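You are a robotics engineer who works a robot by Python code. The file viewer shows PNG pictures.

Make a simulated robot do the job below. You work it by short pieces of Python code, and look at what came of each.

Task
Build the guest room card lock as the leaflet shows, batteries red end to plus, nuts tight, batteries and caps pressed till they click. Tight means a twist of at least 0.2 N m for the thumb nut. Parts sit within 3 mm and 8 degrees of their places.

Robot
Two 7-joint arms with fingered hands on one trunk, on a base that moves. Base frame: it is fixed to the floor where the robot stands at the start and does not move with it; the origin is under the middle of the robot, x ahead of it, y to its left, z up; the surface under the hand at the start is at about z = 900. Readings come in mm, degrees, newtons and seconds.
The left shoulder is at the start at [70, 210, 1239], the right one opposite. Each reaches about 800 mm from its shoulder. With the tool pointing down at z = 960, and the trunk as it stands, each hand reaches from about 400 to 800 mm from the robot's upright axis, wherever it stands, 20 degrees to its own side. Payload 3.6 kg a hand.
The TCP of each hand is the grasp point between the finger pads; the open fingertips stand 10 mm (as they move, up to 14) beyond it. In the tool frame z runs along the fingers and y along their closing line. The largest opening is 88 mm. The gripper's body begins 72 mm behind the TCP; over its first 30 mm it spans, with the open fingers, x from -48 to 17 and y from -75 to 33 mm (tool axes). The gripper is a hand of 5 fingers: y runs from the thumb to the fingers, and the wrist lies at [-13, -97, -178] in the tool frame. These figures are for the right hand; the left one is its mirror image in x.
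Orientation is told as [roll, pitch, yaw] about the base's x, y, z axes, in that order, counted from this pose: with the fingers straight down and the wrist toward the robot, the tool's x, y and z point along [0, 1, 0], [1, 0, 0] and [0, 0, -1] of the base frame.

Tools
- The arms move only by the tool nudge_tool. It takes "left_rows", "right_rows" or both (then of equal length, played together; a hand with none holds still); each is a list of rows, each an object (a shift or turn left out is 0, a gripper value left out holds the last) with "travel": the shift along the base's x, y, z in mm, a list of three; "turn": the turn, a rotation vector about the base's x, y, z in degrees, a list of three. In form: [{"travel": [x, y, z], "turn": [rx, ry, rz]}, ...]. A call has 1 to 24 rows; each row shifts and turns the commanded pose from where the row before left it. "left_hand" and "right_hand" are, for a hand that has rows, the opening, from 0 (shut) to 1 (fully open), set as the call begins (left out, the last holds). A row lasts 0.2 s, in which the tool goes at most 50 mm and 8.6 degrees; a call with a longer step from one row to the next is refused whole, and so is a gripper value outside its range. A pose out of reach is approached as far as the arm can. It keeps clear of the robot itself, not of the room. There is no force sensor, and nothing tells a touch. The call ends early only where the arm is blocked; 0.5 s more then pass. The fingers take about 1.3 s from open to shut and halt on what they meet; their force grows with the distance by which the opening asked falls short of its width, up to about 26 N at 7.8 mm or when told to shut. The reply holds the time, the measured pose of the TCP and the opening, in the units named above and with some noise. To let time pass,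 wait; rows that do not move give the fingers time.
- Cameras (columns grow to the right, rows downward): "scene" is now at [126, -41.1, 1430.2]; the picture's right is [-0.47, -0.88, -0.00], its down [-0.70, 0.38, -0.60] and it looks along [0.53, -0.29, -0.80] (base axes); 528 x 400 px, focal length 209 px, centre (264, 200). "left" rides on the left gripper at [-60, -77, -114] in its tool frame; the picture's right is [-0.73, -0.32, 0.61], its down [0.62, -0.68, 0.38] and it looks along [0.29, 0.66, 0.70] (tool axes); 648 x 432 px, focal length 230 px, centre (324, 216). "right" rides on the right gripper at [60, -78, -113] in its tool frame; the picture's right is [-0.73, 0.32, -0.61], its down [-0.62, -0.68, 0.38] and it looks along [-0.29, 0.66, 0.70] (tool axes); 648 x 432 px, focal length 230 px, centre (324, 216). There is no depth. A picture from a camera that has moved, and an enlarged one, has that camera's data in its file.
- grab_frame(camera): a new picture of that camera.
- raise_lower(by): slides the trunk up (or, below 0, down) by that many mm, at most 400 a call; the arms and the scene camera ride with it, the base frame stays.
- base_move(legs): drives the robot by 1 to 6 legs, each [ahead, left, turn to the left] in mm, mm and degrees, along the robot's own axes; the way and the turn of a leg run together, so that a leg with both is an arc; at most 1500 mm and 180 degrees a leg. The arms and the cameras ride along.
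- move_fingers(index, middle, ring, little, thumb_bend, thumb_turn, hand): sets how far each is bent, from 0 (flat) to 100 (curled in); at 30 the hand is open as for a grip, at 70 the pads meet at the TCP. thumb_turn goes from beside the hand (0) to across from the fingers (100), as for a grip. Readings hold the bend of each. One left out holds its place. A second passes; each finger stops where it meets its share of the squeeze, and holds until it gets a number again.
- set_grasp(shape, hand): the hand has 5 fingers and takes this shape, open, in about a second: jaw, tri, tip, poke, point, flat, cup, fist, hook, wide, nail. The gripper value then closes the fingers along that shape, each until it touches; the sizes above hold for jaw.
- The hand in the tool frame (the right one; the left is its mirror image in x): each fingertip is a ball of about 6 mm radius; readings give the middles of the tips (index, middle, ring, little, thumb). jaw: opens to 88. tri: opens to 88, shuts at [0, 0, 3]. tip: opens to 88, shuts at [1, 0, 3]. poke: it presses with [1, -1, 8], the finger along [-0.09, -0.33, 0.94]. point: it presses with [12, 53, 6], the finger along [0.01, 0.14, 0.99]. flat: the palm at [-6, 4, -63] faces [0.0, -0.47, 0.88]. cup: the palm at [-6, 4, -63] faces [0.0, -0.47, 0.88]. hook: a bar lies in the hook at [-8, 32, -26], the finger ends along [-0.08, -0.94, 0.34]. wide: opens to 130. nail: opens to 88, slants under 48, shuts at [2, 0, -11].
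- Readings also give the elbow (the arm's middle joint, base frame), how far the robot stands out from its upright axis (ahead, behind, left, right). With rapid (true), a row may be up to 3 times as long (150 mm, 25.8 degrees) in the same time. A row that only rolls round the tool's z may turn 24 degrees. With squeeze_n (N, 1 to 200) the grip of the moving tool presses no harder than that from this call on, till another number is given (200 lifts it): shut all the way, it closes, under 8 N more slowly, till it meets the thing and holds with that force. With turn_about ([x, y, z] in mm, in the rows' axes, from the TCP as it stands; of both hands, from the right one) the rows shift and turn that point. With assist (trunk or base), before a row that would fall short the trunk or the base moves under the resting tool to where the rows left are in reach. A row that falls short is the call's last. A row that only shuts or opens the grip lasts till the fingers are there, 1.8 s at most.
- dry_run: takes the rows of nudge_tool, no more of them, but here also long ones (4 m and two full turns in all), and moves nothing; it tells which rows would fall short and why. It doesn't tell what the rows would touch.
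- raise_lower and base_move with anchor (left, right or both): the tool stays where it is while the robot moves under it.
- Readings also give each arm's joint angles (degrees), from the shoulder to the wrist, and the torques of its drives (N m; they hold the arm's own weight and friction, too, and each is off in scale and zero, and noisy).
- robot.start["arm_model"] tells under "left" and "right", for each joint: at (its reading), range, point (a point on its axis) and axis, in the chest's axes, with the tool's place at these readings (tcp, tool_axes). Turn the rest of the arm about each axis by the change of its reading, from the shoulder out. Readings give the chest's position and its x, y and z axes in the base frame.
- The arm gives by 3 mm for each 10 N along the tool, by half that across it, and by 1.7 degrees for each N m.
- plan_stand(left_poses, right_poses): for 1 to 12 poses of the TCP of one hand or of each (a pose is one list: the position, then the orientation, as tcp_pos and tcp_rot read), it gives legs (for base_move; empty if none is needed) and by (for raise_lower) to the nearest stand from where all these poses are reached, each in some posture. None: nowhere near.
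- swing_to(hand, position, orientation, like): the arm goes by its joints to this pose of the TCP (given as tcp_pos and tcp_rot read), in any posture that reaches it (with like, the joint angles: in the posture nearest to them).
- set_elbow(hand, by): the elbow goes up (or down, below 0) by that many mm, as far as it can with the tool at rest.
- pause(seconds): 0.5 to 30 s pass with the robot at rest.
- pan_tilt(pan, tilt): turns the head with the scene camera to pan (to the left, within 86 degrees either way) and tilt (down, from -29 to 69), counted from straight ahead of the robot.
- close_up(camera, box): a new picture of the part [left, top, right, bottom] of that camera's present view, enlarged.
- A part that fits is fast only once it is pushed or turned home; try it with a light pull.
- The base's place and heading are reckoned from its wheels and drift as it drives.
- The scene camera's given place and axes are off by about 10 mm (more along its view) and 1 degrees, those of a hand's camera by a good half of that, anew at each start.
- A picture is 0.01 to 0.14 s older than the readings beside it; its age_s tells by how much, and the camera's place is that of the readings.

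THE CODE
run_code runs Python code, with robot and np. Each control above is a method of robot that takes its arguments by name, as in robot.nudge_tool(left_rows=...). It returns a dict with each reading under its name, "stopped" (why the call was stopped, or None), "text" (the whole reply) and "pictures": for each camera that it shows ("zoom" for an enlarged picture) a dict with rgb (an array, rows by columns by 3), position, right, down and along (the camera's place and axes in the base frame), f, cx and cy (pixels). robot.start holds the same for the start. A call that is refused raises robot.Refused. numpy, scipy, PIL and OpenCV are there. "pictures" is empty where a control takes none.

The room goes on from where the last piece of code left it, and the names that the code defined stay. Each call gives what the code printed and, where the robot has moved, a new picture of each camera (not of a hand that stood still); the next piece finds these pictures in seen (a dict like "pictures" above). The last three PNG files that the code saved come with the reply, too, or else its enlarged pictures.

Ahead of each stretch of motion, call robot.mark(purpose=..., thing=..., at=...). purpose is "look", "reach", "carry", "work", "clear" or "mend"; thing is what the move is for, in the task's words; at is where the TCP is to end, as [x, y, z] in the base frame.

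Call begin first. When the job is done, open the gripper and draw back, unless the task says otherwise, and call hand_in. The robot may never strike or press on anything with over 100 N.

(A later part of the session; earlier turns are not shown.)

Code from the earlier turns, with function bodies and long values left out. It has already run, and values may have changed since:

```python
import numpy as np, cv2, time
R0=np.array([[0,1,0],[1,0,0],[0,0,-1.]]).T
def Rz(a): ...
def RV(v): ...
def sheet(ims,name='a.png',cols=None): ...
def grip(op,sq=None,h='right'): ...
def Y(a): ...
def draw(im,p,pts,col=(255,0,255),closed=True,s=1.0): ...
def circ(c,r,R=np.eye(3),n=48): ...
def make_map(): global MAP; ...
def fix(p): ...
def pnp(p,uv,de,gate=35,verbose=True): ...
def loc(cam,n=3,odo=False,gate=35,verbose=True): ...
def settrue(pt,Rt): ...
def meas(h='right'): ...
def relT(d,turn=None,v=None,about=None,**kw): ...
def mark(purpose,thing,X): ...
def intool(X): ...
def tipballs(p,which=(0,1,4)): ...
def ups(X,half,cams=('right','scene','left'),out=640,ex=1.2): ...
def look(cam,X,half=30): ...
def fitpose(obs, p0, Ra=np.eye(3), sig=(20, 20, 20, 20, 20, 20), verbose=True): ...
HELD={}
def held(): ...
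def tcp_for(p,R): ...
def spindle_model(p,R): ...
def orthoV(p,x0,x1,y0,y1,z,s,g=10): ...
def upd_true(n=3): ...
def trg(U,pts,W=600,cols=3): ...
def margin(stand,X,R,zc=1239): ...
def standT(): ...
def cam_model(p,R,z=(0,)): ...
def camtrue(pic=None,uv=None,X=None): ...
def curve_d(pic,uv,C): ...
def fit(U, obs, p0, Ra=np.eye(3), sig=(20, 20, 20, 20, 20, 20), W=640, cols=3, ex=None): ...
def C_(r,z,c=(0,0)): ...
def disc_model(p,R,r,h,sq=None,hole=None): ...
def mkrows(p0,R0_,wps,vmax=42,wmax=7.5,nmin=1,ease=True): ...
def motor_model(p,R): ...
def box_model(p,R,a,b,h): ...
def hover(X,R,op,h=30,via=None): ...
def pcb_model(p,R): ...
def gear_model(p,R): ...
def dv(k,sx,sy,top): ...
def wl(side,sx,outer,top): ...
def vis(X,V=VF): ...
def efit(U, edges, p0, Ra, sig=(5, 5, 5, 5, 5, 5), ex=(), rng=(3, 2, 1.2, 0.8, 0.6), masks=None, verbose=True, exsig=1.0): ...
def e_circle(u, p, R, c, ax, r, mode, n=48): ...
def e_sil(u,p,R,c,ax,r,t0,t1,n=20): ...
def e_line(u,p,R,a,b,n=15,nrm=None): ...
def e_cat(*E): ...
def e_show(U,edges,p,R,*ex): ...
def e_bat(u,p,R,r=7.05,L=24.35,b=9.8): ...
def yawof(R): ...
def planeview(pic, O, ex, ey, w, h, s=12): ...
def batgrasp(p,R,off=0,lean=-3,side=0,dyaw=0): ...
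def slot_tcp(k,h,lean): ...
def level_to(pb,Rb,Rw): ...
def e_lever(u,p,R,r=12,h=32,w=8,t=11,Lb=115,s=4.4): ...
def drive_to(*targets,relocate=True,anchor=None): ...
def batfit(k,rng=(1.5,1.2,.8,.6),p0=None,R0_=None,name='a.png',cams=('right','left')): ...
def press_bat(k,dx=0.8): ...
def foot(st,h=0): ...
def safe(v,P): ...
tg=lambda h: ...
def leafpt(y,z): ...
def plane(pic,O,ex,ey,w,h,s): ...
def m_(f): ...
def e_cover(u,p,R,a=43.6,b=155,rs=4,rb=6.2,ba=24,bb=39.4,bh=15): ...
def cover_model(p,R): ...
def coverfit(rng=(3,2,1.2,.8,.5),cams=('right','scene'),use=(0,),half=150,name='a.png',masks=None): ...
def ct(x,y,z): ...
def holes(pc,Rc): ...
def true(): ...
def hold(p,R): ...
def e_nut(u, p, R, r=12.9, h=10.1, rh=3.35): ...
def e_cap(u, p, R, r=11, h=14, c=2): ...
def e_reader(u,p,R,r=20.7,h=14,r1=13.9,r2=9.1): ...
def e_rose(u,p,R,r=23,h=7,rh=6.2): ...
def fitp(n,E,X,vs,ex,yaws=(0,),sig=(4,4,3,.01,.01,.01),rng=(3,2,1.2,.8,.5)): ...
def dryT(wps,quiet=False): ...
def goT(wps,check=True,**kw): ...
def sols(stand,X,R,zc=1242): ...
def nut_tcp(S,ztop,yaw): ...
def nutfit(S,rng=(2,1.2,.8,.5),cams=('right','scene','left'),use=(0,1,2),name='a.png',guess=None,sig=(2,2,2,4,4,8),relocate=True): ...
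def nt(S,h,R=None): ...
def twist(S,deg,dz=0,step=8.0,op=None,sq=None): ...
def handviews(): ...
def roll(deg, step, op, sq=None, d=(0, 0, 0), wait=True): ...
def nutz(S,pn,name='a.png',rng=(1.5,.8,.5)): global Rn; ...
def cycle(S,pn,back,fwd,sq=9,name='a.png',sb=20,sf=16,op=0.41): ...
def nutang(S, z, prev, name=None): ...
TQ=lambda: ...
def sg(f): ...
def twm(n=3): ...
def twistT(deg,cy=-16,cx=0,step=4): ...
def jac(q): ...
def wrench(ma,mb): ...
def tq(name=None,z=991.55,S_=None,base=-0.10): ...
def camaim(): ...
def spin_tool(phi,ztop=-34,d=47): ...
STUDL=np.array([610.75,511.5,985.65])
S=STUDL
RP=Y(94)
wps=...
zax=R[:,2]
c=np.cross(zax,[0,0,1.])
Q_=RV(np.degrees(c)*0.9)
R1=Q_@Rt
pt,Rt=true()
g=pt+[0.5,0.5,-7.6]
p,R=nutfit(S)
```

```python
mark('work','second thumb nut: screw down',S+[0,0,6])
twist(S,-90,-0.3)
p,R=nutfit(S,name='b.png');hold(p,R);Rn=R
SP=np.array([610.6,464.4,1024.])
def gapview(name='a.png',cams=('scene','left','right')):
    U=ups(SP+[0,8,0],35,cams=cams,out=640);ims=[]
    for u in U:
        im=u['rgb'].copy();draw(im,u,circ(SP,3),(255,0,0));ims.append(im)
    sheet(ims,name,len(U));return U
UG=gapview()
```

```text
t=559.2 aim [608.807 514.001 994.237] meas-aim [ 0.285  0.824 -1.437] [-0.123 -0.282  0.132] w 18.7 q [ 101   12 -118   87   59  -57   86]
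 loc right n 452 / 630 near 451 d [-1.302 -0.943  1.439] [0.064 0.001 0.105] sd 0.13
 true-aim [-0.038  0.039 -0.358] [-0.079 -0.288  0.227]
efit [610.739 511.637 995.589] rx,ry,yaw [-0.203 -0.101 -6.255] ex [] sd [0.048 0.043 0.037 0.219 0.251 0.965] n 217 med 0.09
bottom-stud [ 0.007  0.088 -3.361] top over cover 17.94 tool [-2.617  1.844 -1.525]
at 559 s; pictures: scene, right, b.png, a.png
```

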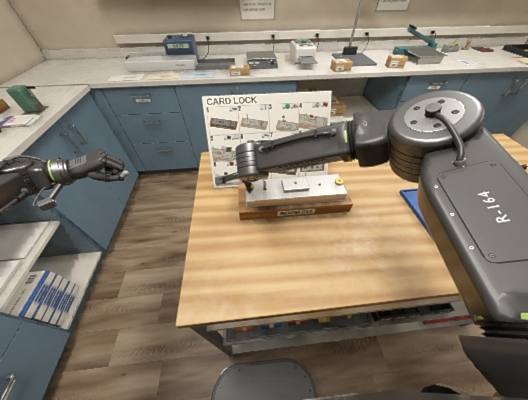

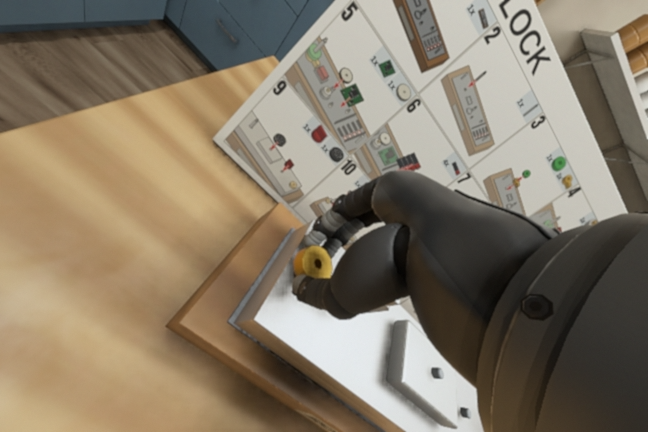

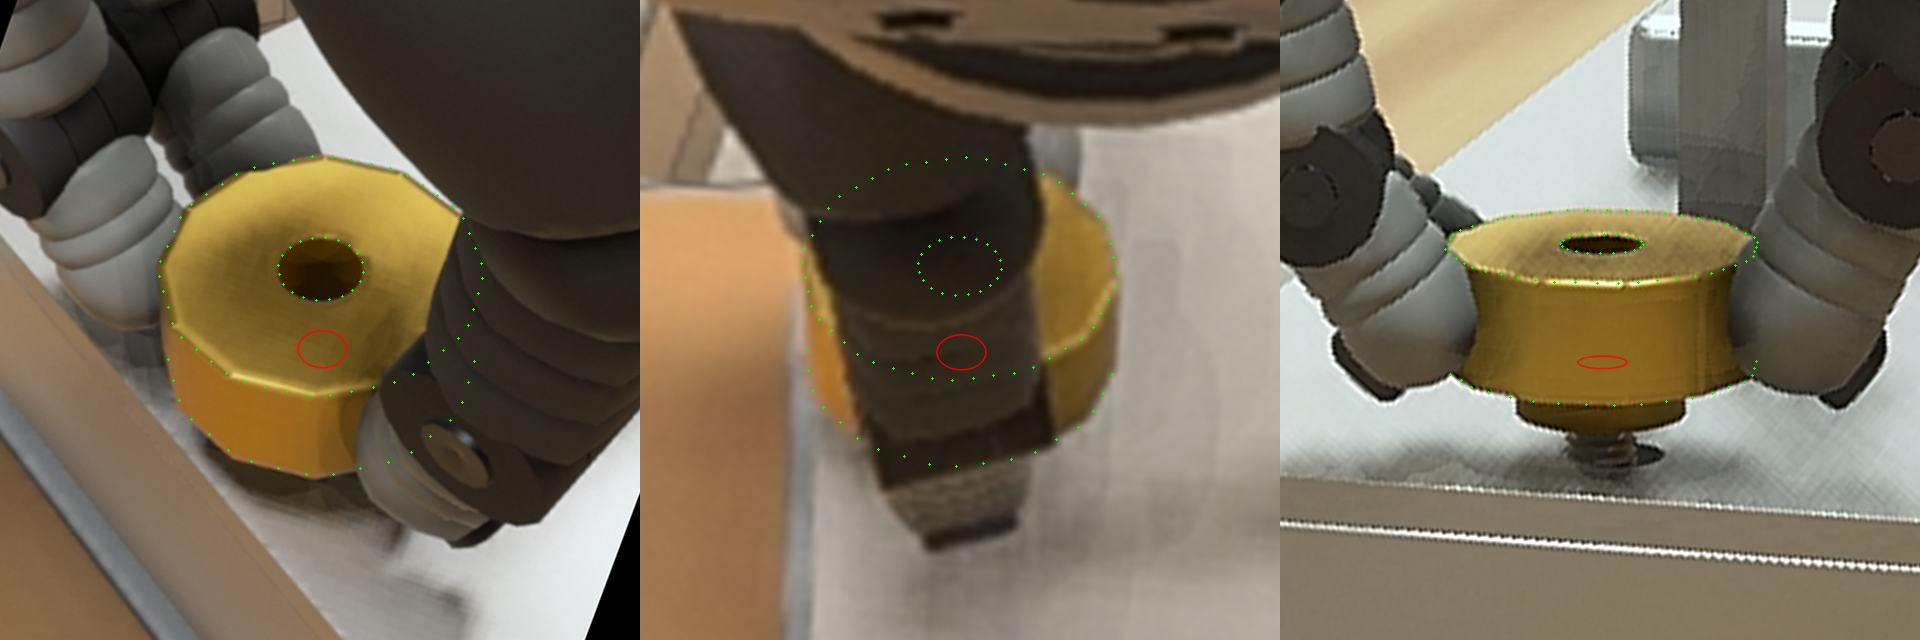

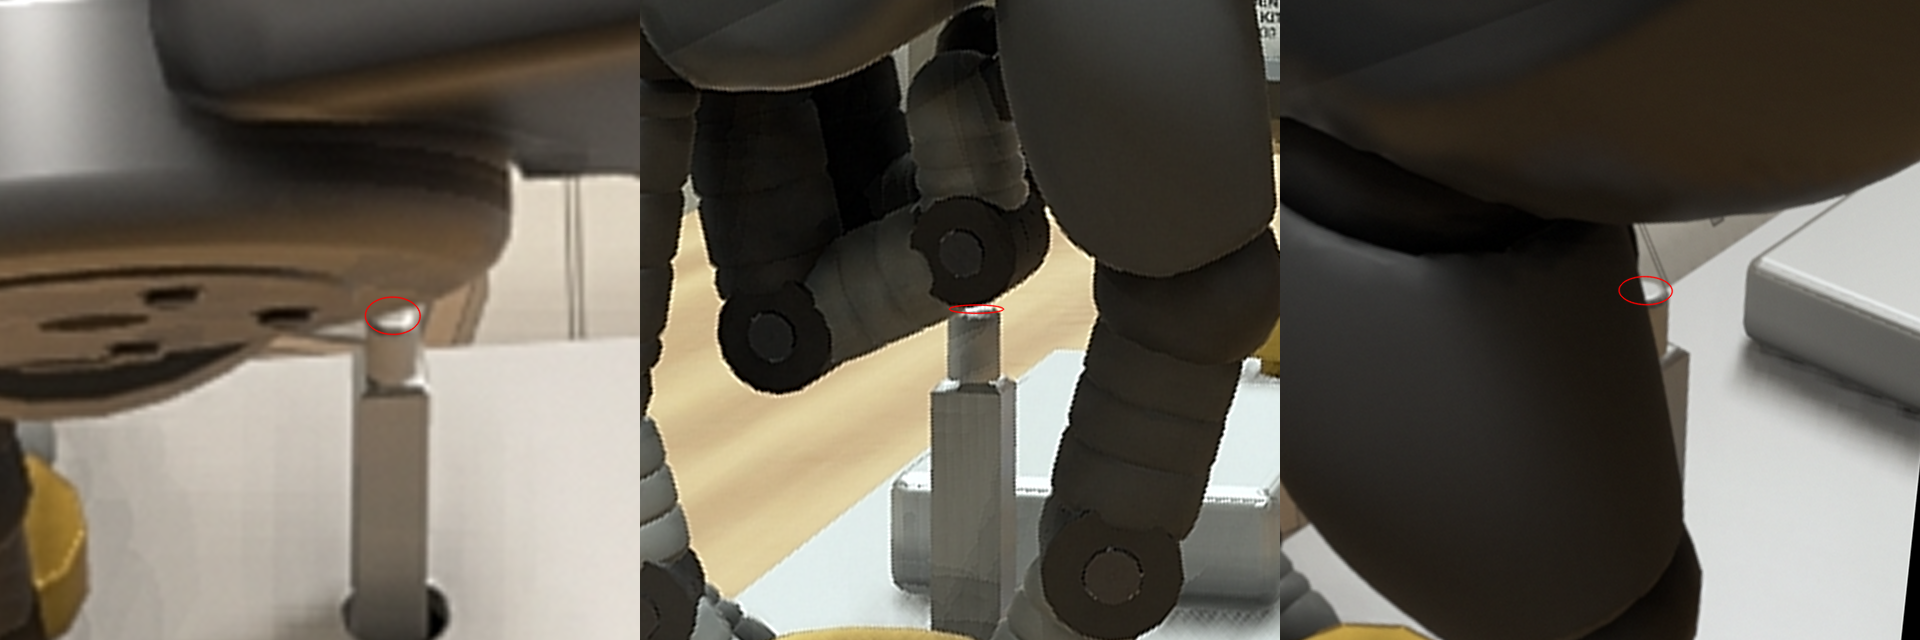

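```python
twist(S,-25,-0.1)
def yawT(): return yawof(true()[1]@R0.T)
def cyc(pn,phi0,phi1,sq=9,op=0.385,up=0.2,name='a.png',level=False,gain=.6):
    pt,Rt=true();d=np.r_[(S+[0,.5,0]-pt)[:2]*gain,np.clip(pn[2]+up-pt[2],-1,1.5)*0.7]
    if level:
        grip(op);goT([(np.r_[S[:2]+[0,.5],pn[2]+up],Y(yawT()+6),10)]);roll(phi0-yawT(),20,op,wait=False)
    else: roll(phi0-yawT(),20,op,d=d if np.linalg.norm(d)>.35 else (0,0,0))
pn=p-[0,0,.07]
cyc(pn,94,-22,level=True)
pn=nutz(S,pn+[0,0,.3],name='b.png');UG=gapview()
```

```text
t=560.8 aim [610.029 514.639 993.779] meas-aim [0.914 1.258 0.321] [ 0.149 -0.047 -0.288] w 18.7 q [  99    4 -117   78   64  -73  103]
grip w 33.1 tips [[7.2, 21.6, 4.3], [-6.7, 22.9, 3.1], [-21.3, -5.9, -47.6], [-31.6, -5.8, -55.0], [-0.3, -23.5, 3.7]] err [-2.891 -0.461  0.514]
t=563.7 aim [610.75  512.    995.719] meas-aim [ 1.113  1.571 -1.719] [ 0.077  0.29  -0.094] w 33.0 q [  99    9 -116   82   64  -68   98]
t=566.6 yaw 94 meas-aim [-0.878 -0.61  -2.219] [-0.588  0.47  -0.087] w 33.0 q [ 82  13 -89  50 119 -67 -66]
 loc right n 81 / 132 near 67 d [-0.831 -0.684 -0.277] [ 0.084 -0.131 -0.06 ] sd 0.24
 true-aim [-0.663 -0.011 -1.48 ] [-0.519  0.373 -0.117]
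efit [610.739 511.67  995.601] rx,ry,yaw [-0.135 -0.351 -1.098] ex [] sd [0.043 0.035 0.04  0.244 0.242 0.851] n 240 med 0.10
bottom-stud [ 0.069  0.137 -3.348] top over cover 17.95 tool [-0.609 -0.358 -1.373]
at 567 s; pictures: scene, right, b.png, a.png
```

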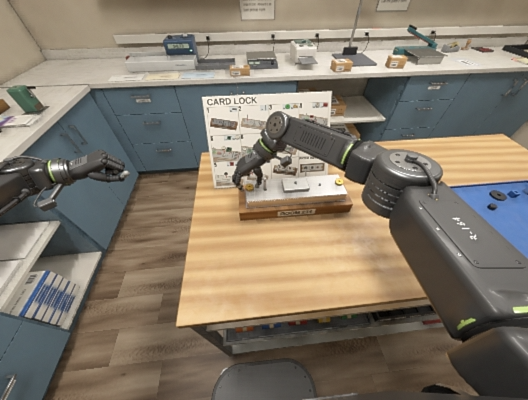

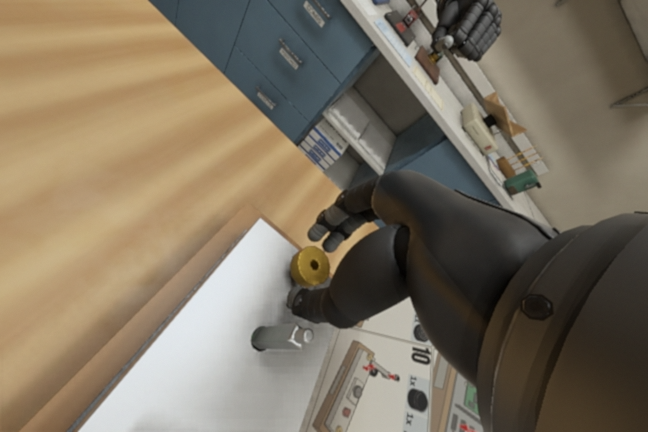

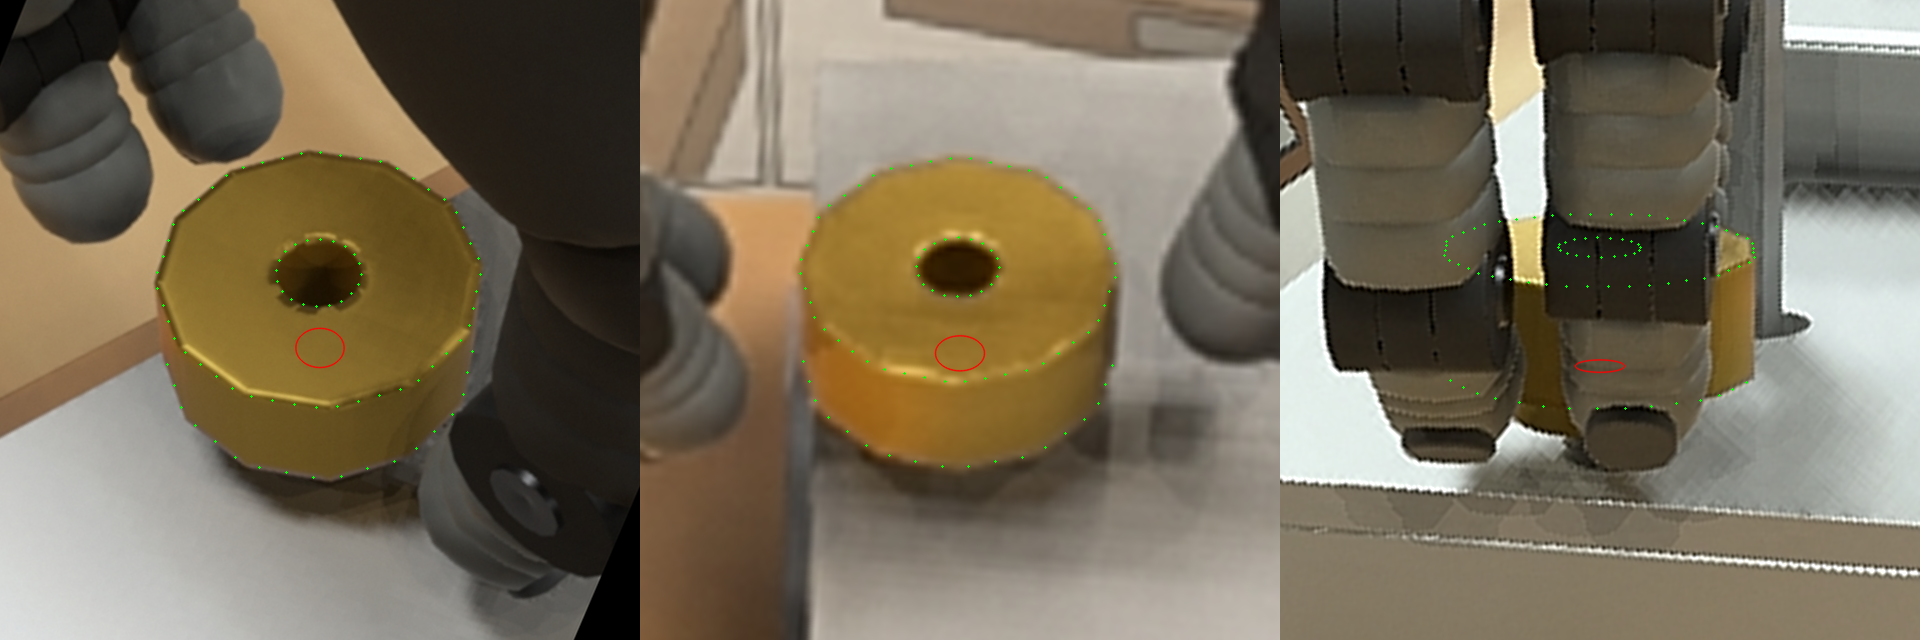

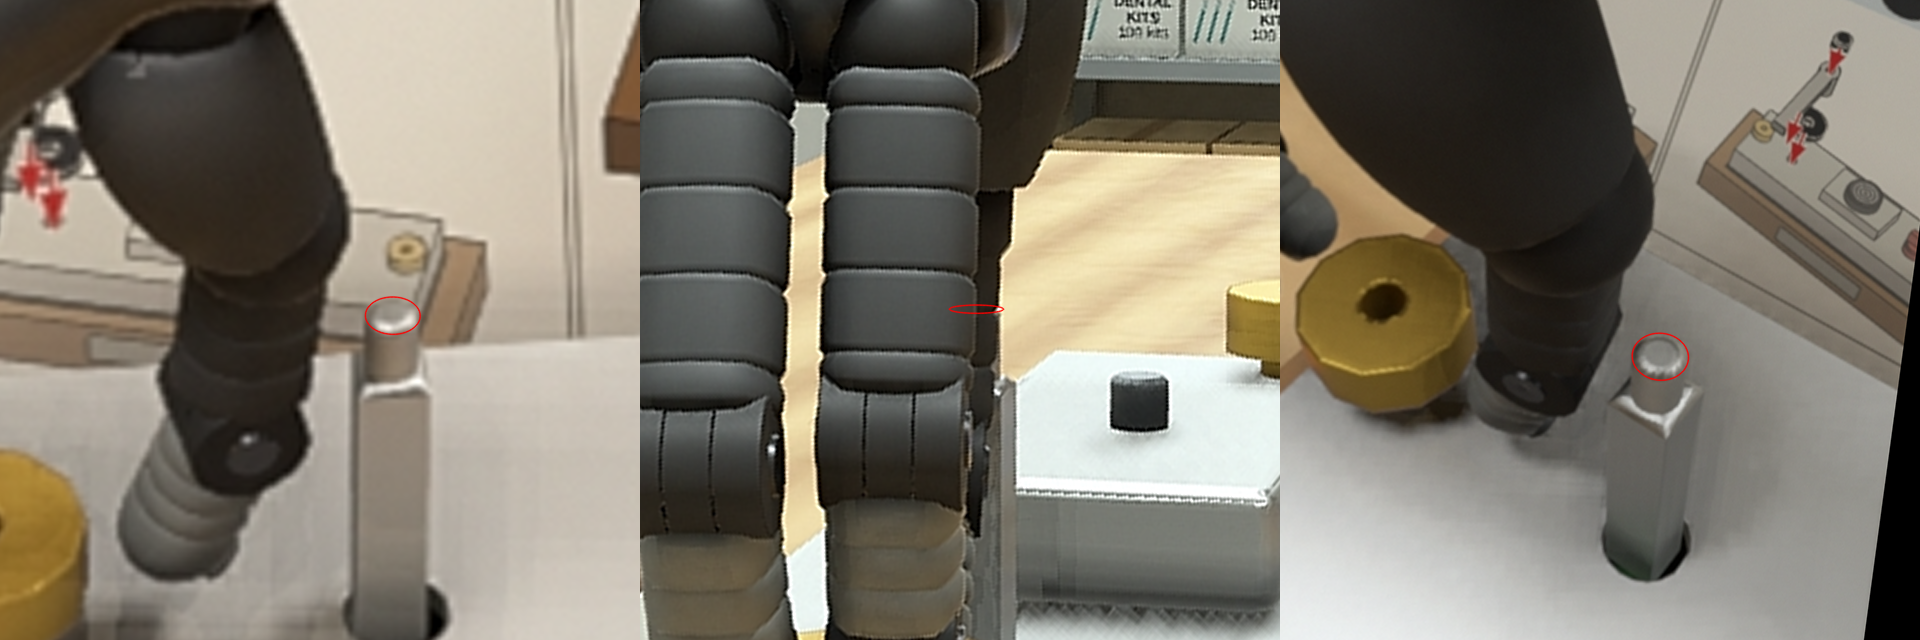

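```python
def fwd(phi1,sq=9,sf=16): roll(phi1-yawT(),sf,0,sq)
pt,Rt=true()
roll(-22-yawT(),16,0,9,d=(0.3,0,1.0))
pn=nutz(S,pn,name='b.png');UG=gapview()
```

```text
t=569.9 yaw -22 meas-aim [0.476 0.808 2.362] [-0.006 -0.421  0.204] w 17.2 q [ 101    6 -119   80   68  -70  105]
 loc right n 677 / 927 near 667 d [ 0.464 -0.246  0.815] [0.146 0.052 0.017] sd 0.08
 true-aim [0.972 0.98  0.564] [-0.046 -0.364  0.295]
efit [610.611 511.742 995.175] rx,ry,yaw [-0.578  0.472 -4.888] ex [] sd [0.049 0.048 0.039 0.228 0.265 1.081] n 224 med 0.13
bottom-stud [-0.259  0.118 -3.774] top over cover 17.52 tool [-1.421 -0.239  0.617]
at 570 s; pictures: scene, right, b.png, a.png
```

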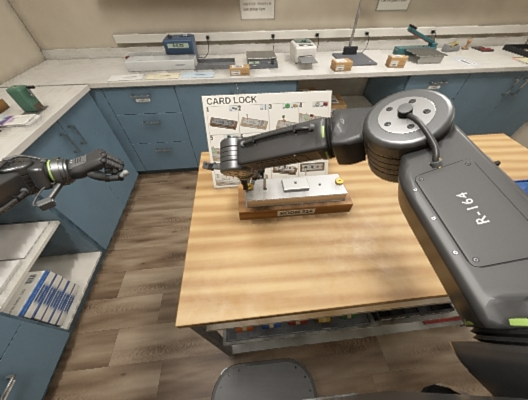

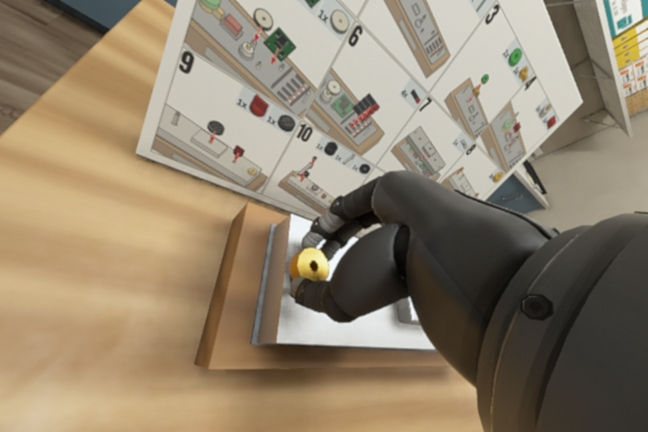

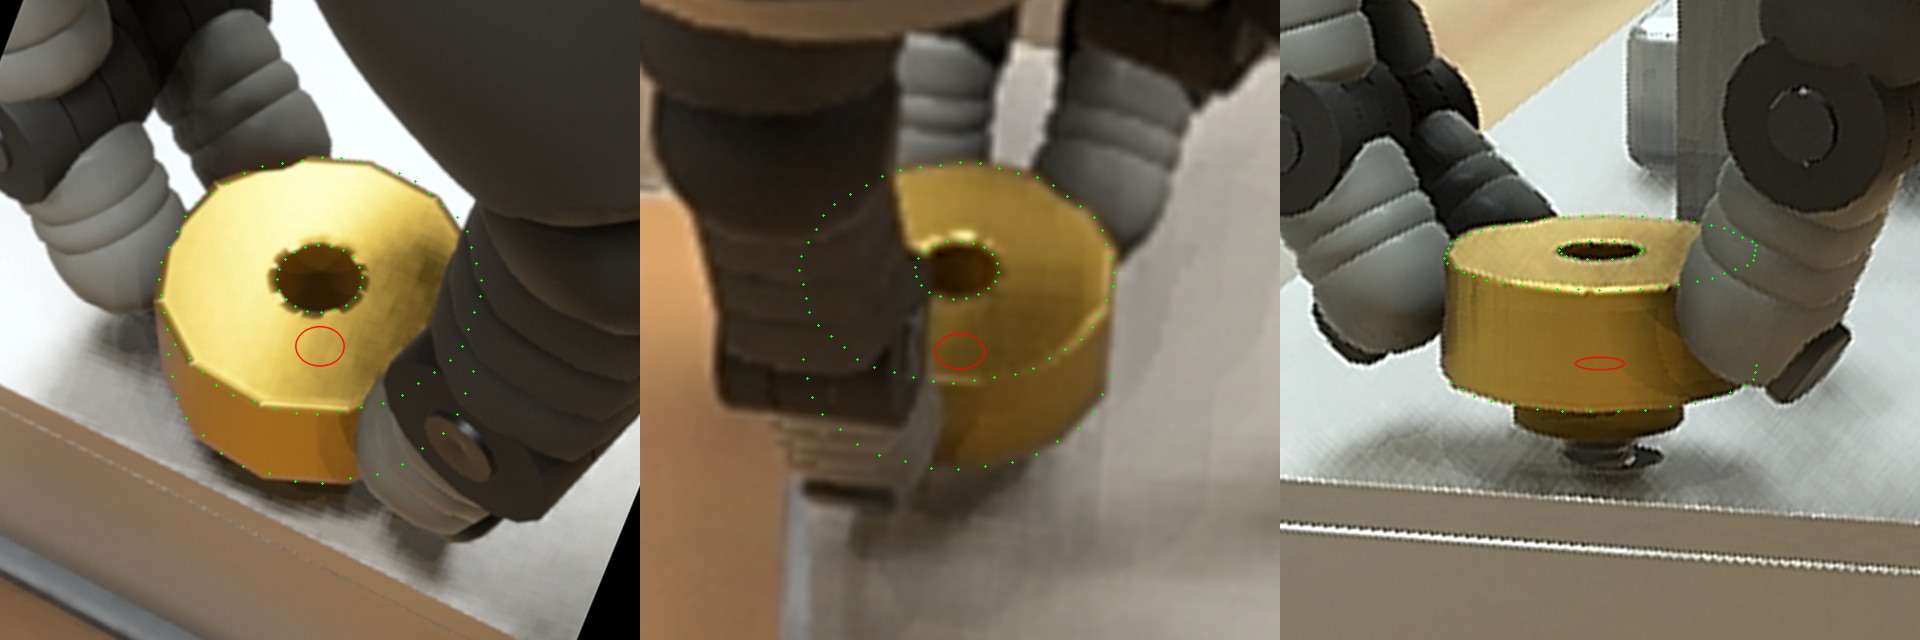

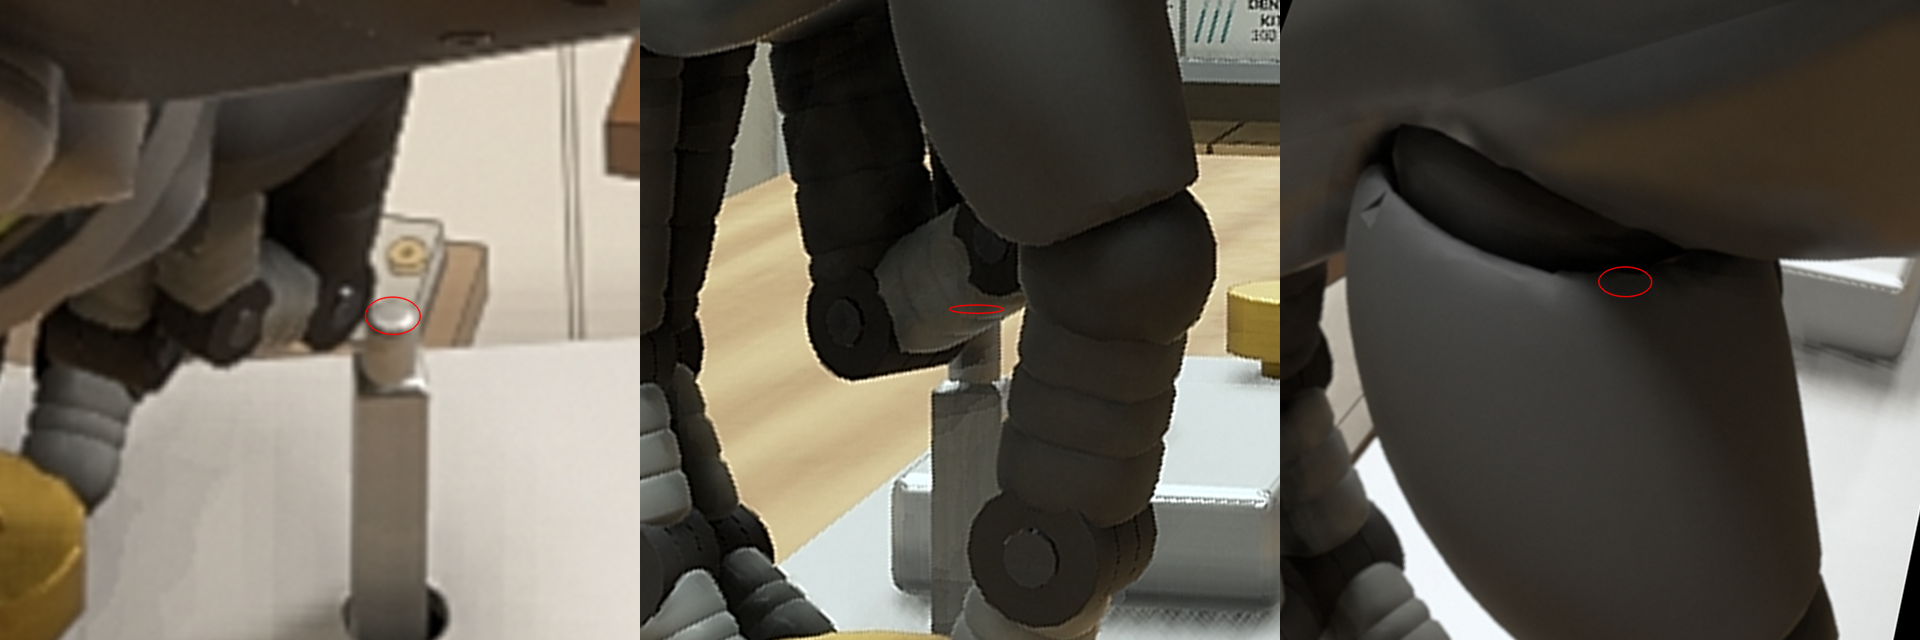

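```python
def cyc(pn,phi0,phi1,sq=9,op=0.385,up=0.0,name='a.png',gain=.6):
    pt,Rt=true();d=np.r_[(S+[0,.8,0]-pt)[:2]*gain,np.clip(pn[2]+up-pt[2],-1,1.5)*0.7]
    roll(phi0-yawT(),20,op,d=d if np.linalg.norm(d)>.35 else (0,0,0));roll(phi1-yawT(),16,0,sq)
    return nutz(S,pn,name)
for k in range(3):
    z0=pn[2];pn=cyc(pn,96,-22,up=0.2,name='b.png');print('sank %.2f'%(z0-pn[2]),'tcp',true()[0])
    if abs(z0-pn[2]-.33)>.22: break
UG=gapview()
```

```text
t=573.1 yaw 96 meas-aim [-0.517 -1.39   1.397] [ 0.175 -0.064 -0.092] w 33.1 q [ 84  12 -92  48 123 -68 -69]
t=576.2 yaw -22 meas-aim [ 1.163 -1.649 -1.003] [-0.198  0.148 -0.097] w 17.8 q [ 101    6 -119   79   67  -70  105]
 loc right n 690 / 948 near 683 d [ 0.127 -0.101  0.554] [ 0.029 -0.045  0.028] sd 0.08
 true-aim [ 0.433 -0.529  0.388] [-0.248  0.122 -0.12 ]
efit [610.642 511.666 994.868] rx,ry,yaw [ -0.181   0.39  -10.62 ] ex [] sd [0.048 0.046 0.038 0.22  0.257 1.025] n 219 med 0.12
bottom-stud [-0.204  0.142 -4.082] top over cover 17.22 tool [-0.644 -0.583  1.023]
sank 0.31 tcp [611.427 512.039 995.891]
t=579.6 yaw 96 meas-aim [ 0.225  0.417 -1.615] [-0.012 -0.008 -0.091] w 34.7 q [ 84  12 -92  48 123 -67 -69]
t=583.0 yaw -22 meas-aim [-0.011 -0.725  0.185] [ 0.31   0.136 -0.199] w 17.1 q [ 101    6 -119   80   68  -70  105]
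 loc right n 695 / 956 near 684 d [-1.272 -0.237  0.408] [ 0.122 -0.094 -0.075] sd 0.07
 true-aim [ 0.386 -0.491 -0.183] [ 0.358 -0.008 -0.2  ]
efit [610.652 511.664 994.539] rx,ry,yaw [-0.103  0.219 -3.476] ex [] sd [0.046 0.045 0.038 0.228 0.258 1.024] n 220 med 0.10
bottom-stud [-0.15   0.144 -4.411] top over cover 16.89 tool [-0.327 -0.681  0.594]
sank 0.33 tcp [611.406 511.705 995.132]
t=586.5 yaw 96 meas-aim [-0.371  0.763 -1.557] [-0.159 -0.26   0.106] w 34.7 q [ 84  12 -92  48 122 -67 -69]
t=589.9 yaw -22 meas-aim [ 0.039  0.801 -1.957] [-0.365  0.163  0.006] w 19.1 q [ 101    5 -119   80   68  -70  105]
 loc right n 687 / 944 near 680 d [-0.667  0.366  0.031] [-0.082  0.014  0.043] sd 0.08
 true-aim [-0.563  0.941 -0.306] [-0.33   0.207  0.039]
efit [610.596 511.676 994.23 ] rx,ry,yaw [-0.154  0.309 -0.031] ex [] sd [0.05  0.046 0.039 0.222 0.275 1.049] n 215 med 0.12
bottom-stud [-0.226  0.14  -4.72 ] top over cover 16.58 tool [-1.176  0.634  0.315]
sank 0.31 tcp [610.45  513.002 994.551]
at 590 s; pictures: scene, b.png, a.png
```

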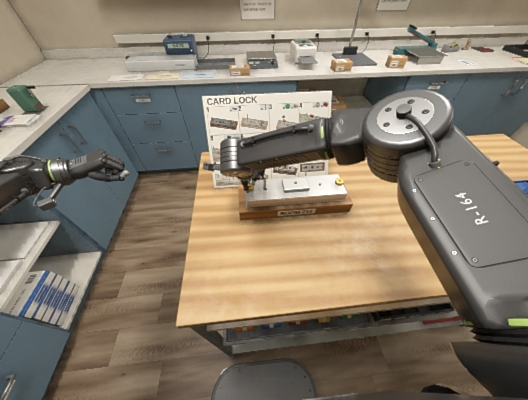

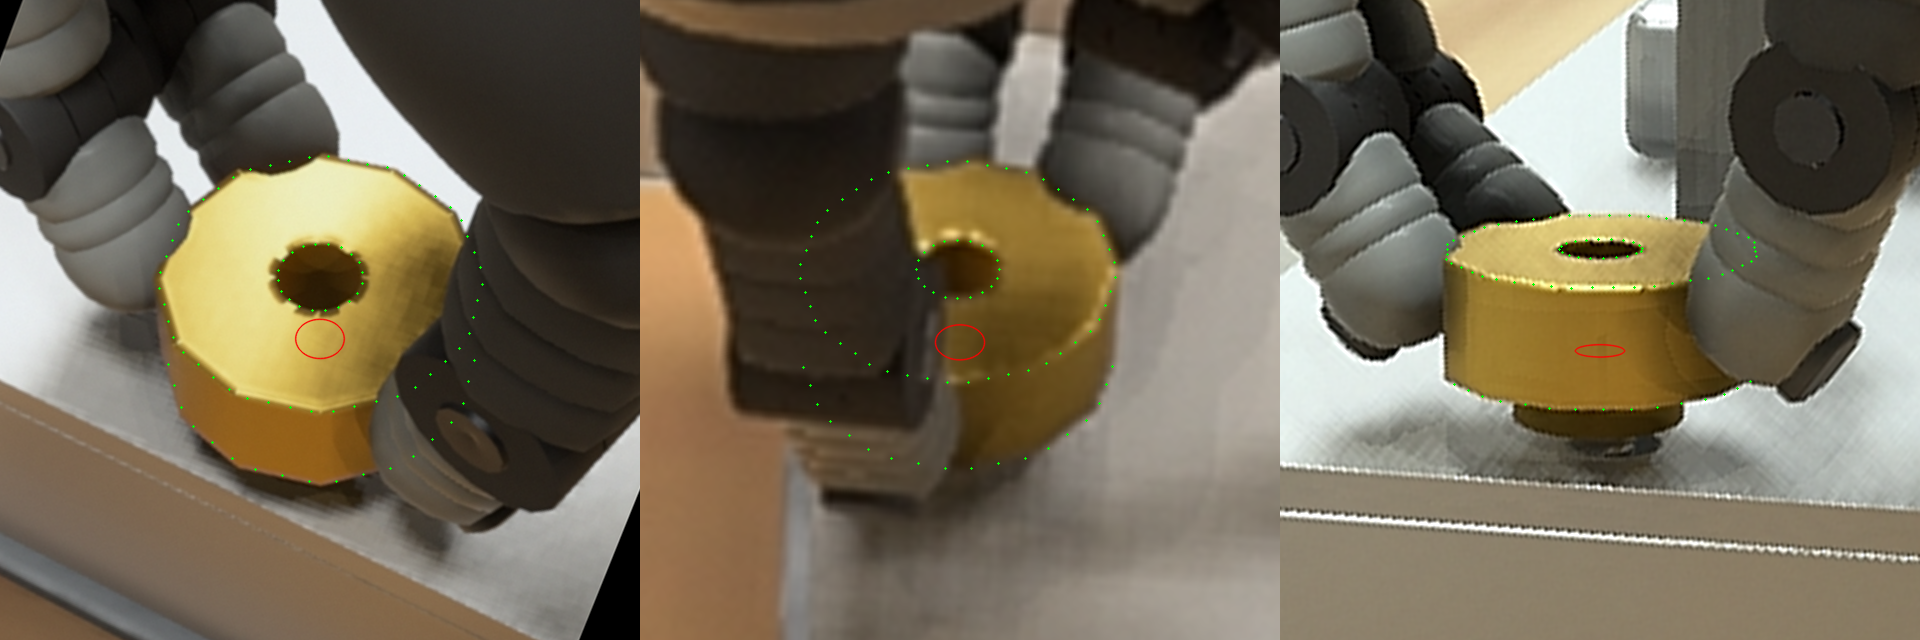

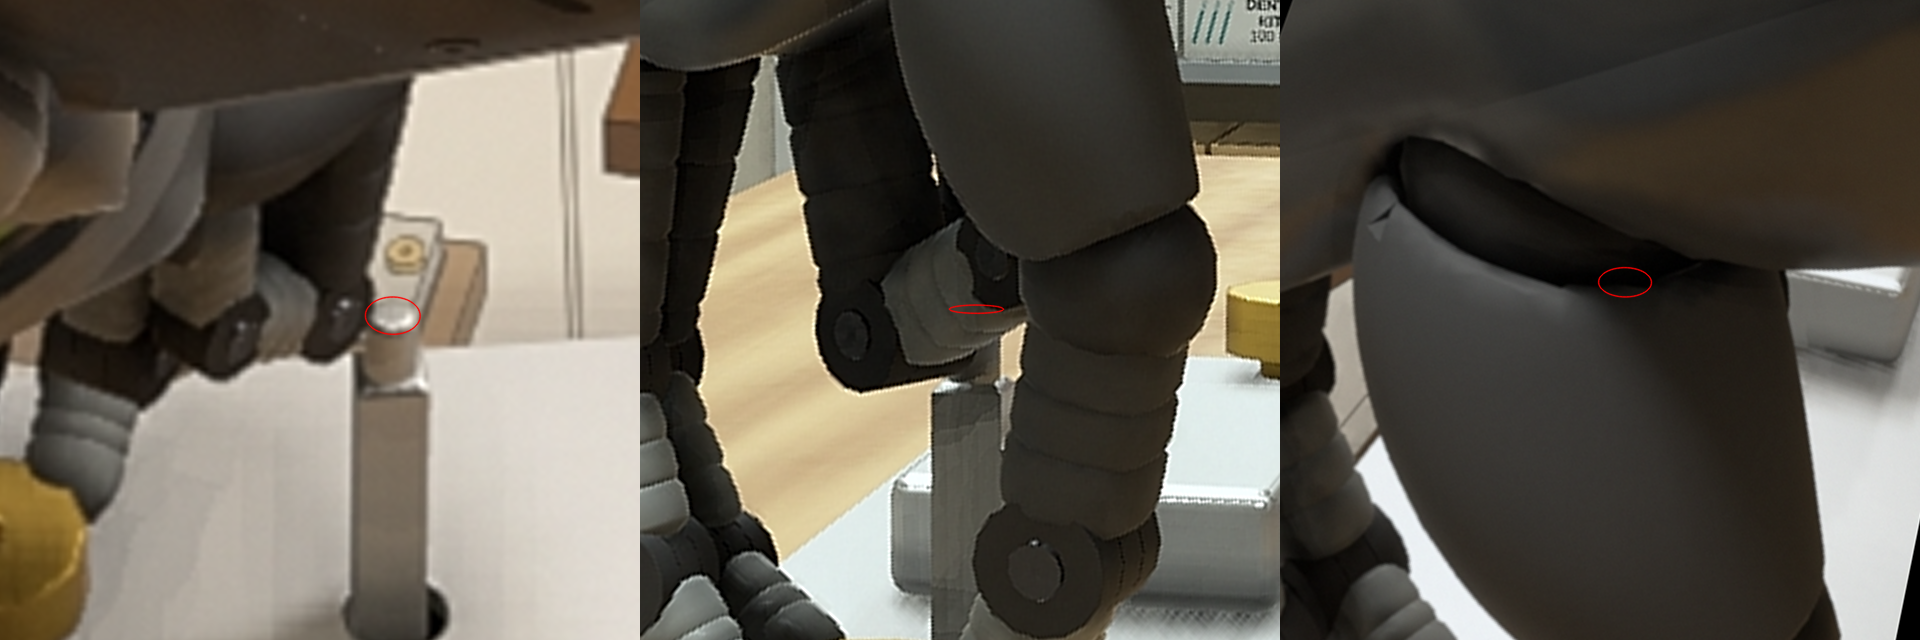

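```python
for k in range(4):
    z0=pn[2];ph=-22 if pn[2]>993.4 else -6
    pn=cyc(pn,96,ph,up=0.2,name='b.png');print('sank %.2f'%(z0-pn[2]),'tcp',true()[0])
    if abs(z0-pn[2]-.31)>.2: break
UG=gapview()
```

```text
t=593.3 yaw 96 meas-aim [ 0.795  0.73  -0.366] [-0.042  0.239  0.008] w 33.6 q [ 84  11 -92  48 123 -68 -69]
t=596.6 yaw -22 meas-aim [-0.234 -0.266 -0.666] [0.225 0.066 0.003] w 16.6 q [ 100    6 -117   80   66  -71  104]
 loc right n 673 / 942 near 664 d [-1.562 -0.627  1.305] [0.076 0.021 0.416] sd 0.08
 true-aim [-0.15  -0.245  0.205] [0.311 0.011 0.345]
efit [610.627 511.649 993.875] rx,ry,yaw [-0.075  0.327  0.1  ] ex [] sd [0.048 0.044 0.039 0.219 0.268 0.996] n 214 med 0.11
bottom-stud [-0.198  0.132 -5.075] top over cover 16.23 tool [-0.589  0.398  0.789]
sank 0.35 tcp [610.479 512.336 994.672]
t=599.9 yaw 96 meas-aim [-0.217  0.222 -0.754] [ 0.232 -0.218 -0.395] w 34.2 q [ 82  12 -89  48 120 -68 -68]
t=602.9 yaw -22 meas-aim [ 0.042 -0.216 -0.154] [ 0.175 -0.373 -0.197] w 17.1 q [  99    6 -117   80   65  -71  105]
 loc right n 681 / 930 near 673 d [0.443 0.11  0.23 ] [ 0.086 -0.031  0.112] sd 0.08
 true-aim [ 0.436 -0.691 -0.373] [ 0.104 -0.505 -0.166]
efit [610.631 511.754 993.64 ] rx,ry,yaw [-0.239  0.048 -6.958] ex [] sd [0.048 0.048 0.038 0.217 0.261 1.059] n 214 med 0.12
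bottom-stud [-0.136  0.2   -5.31 ] top over cover 15.99 tool [-0.05  -0.463  0.241]
sank 0.24 tcp [611.078 511.623 993.881]
t=606.2 yaw 96 meas-aim [-1.273  0.116 -0.752] [-0.195 -0.249 -0.293] w 34.0 q [ 82  12 -89  48 119 -68 -68]
t=609.2 yaw -22 meas-aim [-0.471 -0.663  0.048] [-0.225  0.469 -0.397] w 17.7 q [ 101    6 -119   79   67  -70  105]
 loc right n 684 / 947 near 673 d [ 1.075 -0.412 -0.582] [0.058 0.008 0.04 ] sd 0.08
 true-aim [ 0.348  0.033 -0.06 ] [-0.24   0.376 -0.27 ]
efit [610.618 511.652 993.324] rx,ry,yaw [-0.107  0.17   1.434] ex [] sd [0.048 0.046 0.039 0.218 0.264 1.05 ] n 215 med 0.11
bottom-stud [-0.171  0.127 -5.626] top over cover 15.67 tool [-0.614 -0.408  0.466]
sank 0.32 tcp [611.229 512.062 993.792]
t=612.5 yaw 96 meas-aim [-1.872 -0.037 -1.504] [-0.196  0.314  0.209] w 34.3 q [ 83  11 -92  47 122 -68 -69]
t=615.8 yaw -6 meas-aim [ 1.649 -0.711 -0.404] [-0.063 -0.091  0.304] w 17.2 q [ 101   11 -118   84   63  -60   92]
 loc right n 630 / 820 near 628 d [-0.201 -1.456  1.001] [ 0.08  -0.091  0.261] sd 0.1
 true-aim [0.68  0.708 0.742] [-0.018 -0.06   0.434]
efit [610.69  511.66  993.014] rx,ry,yaw [-0.332  0.776 -1.795] ex [] sd [0.048 0.043 0.039 0.222 0.287 0.982] n 218 med 0.11
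bottom-stud [-0.243  0.089 -5.935] top over cover 15.36 tool [-1.348 -0.8    1.326]
sank 0.31 tcp [611.621 512.913 994.346]
at 616 s; pictures: scene, right, b.png, a.png
```

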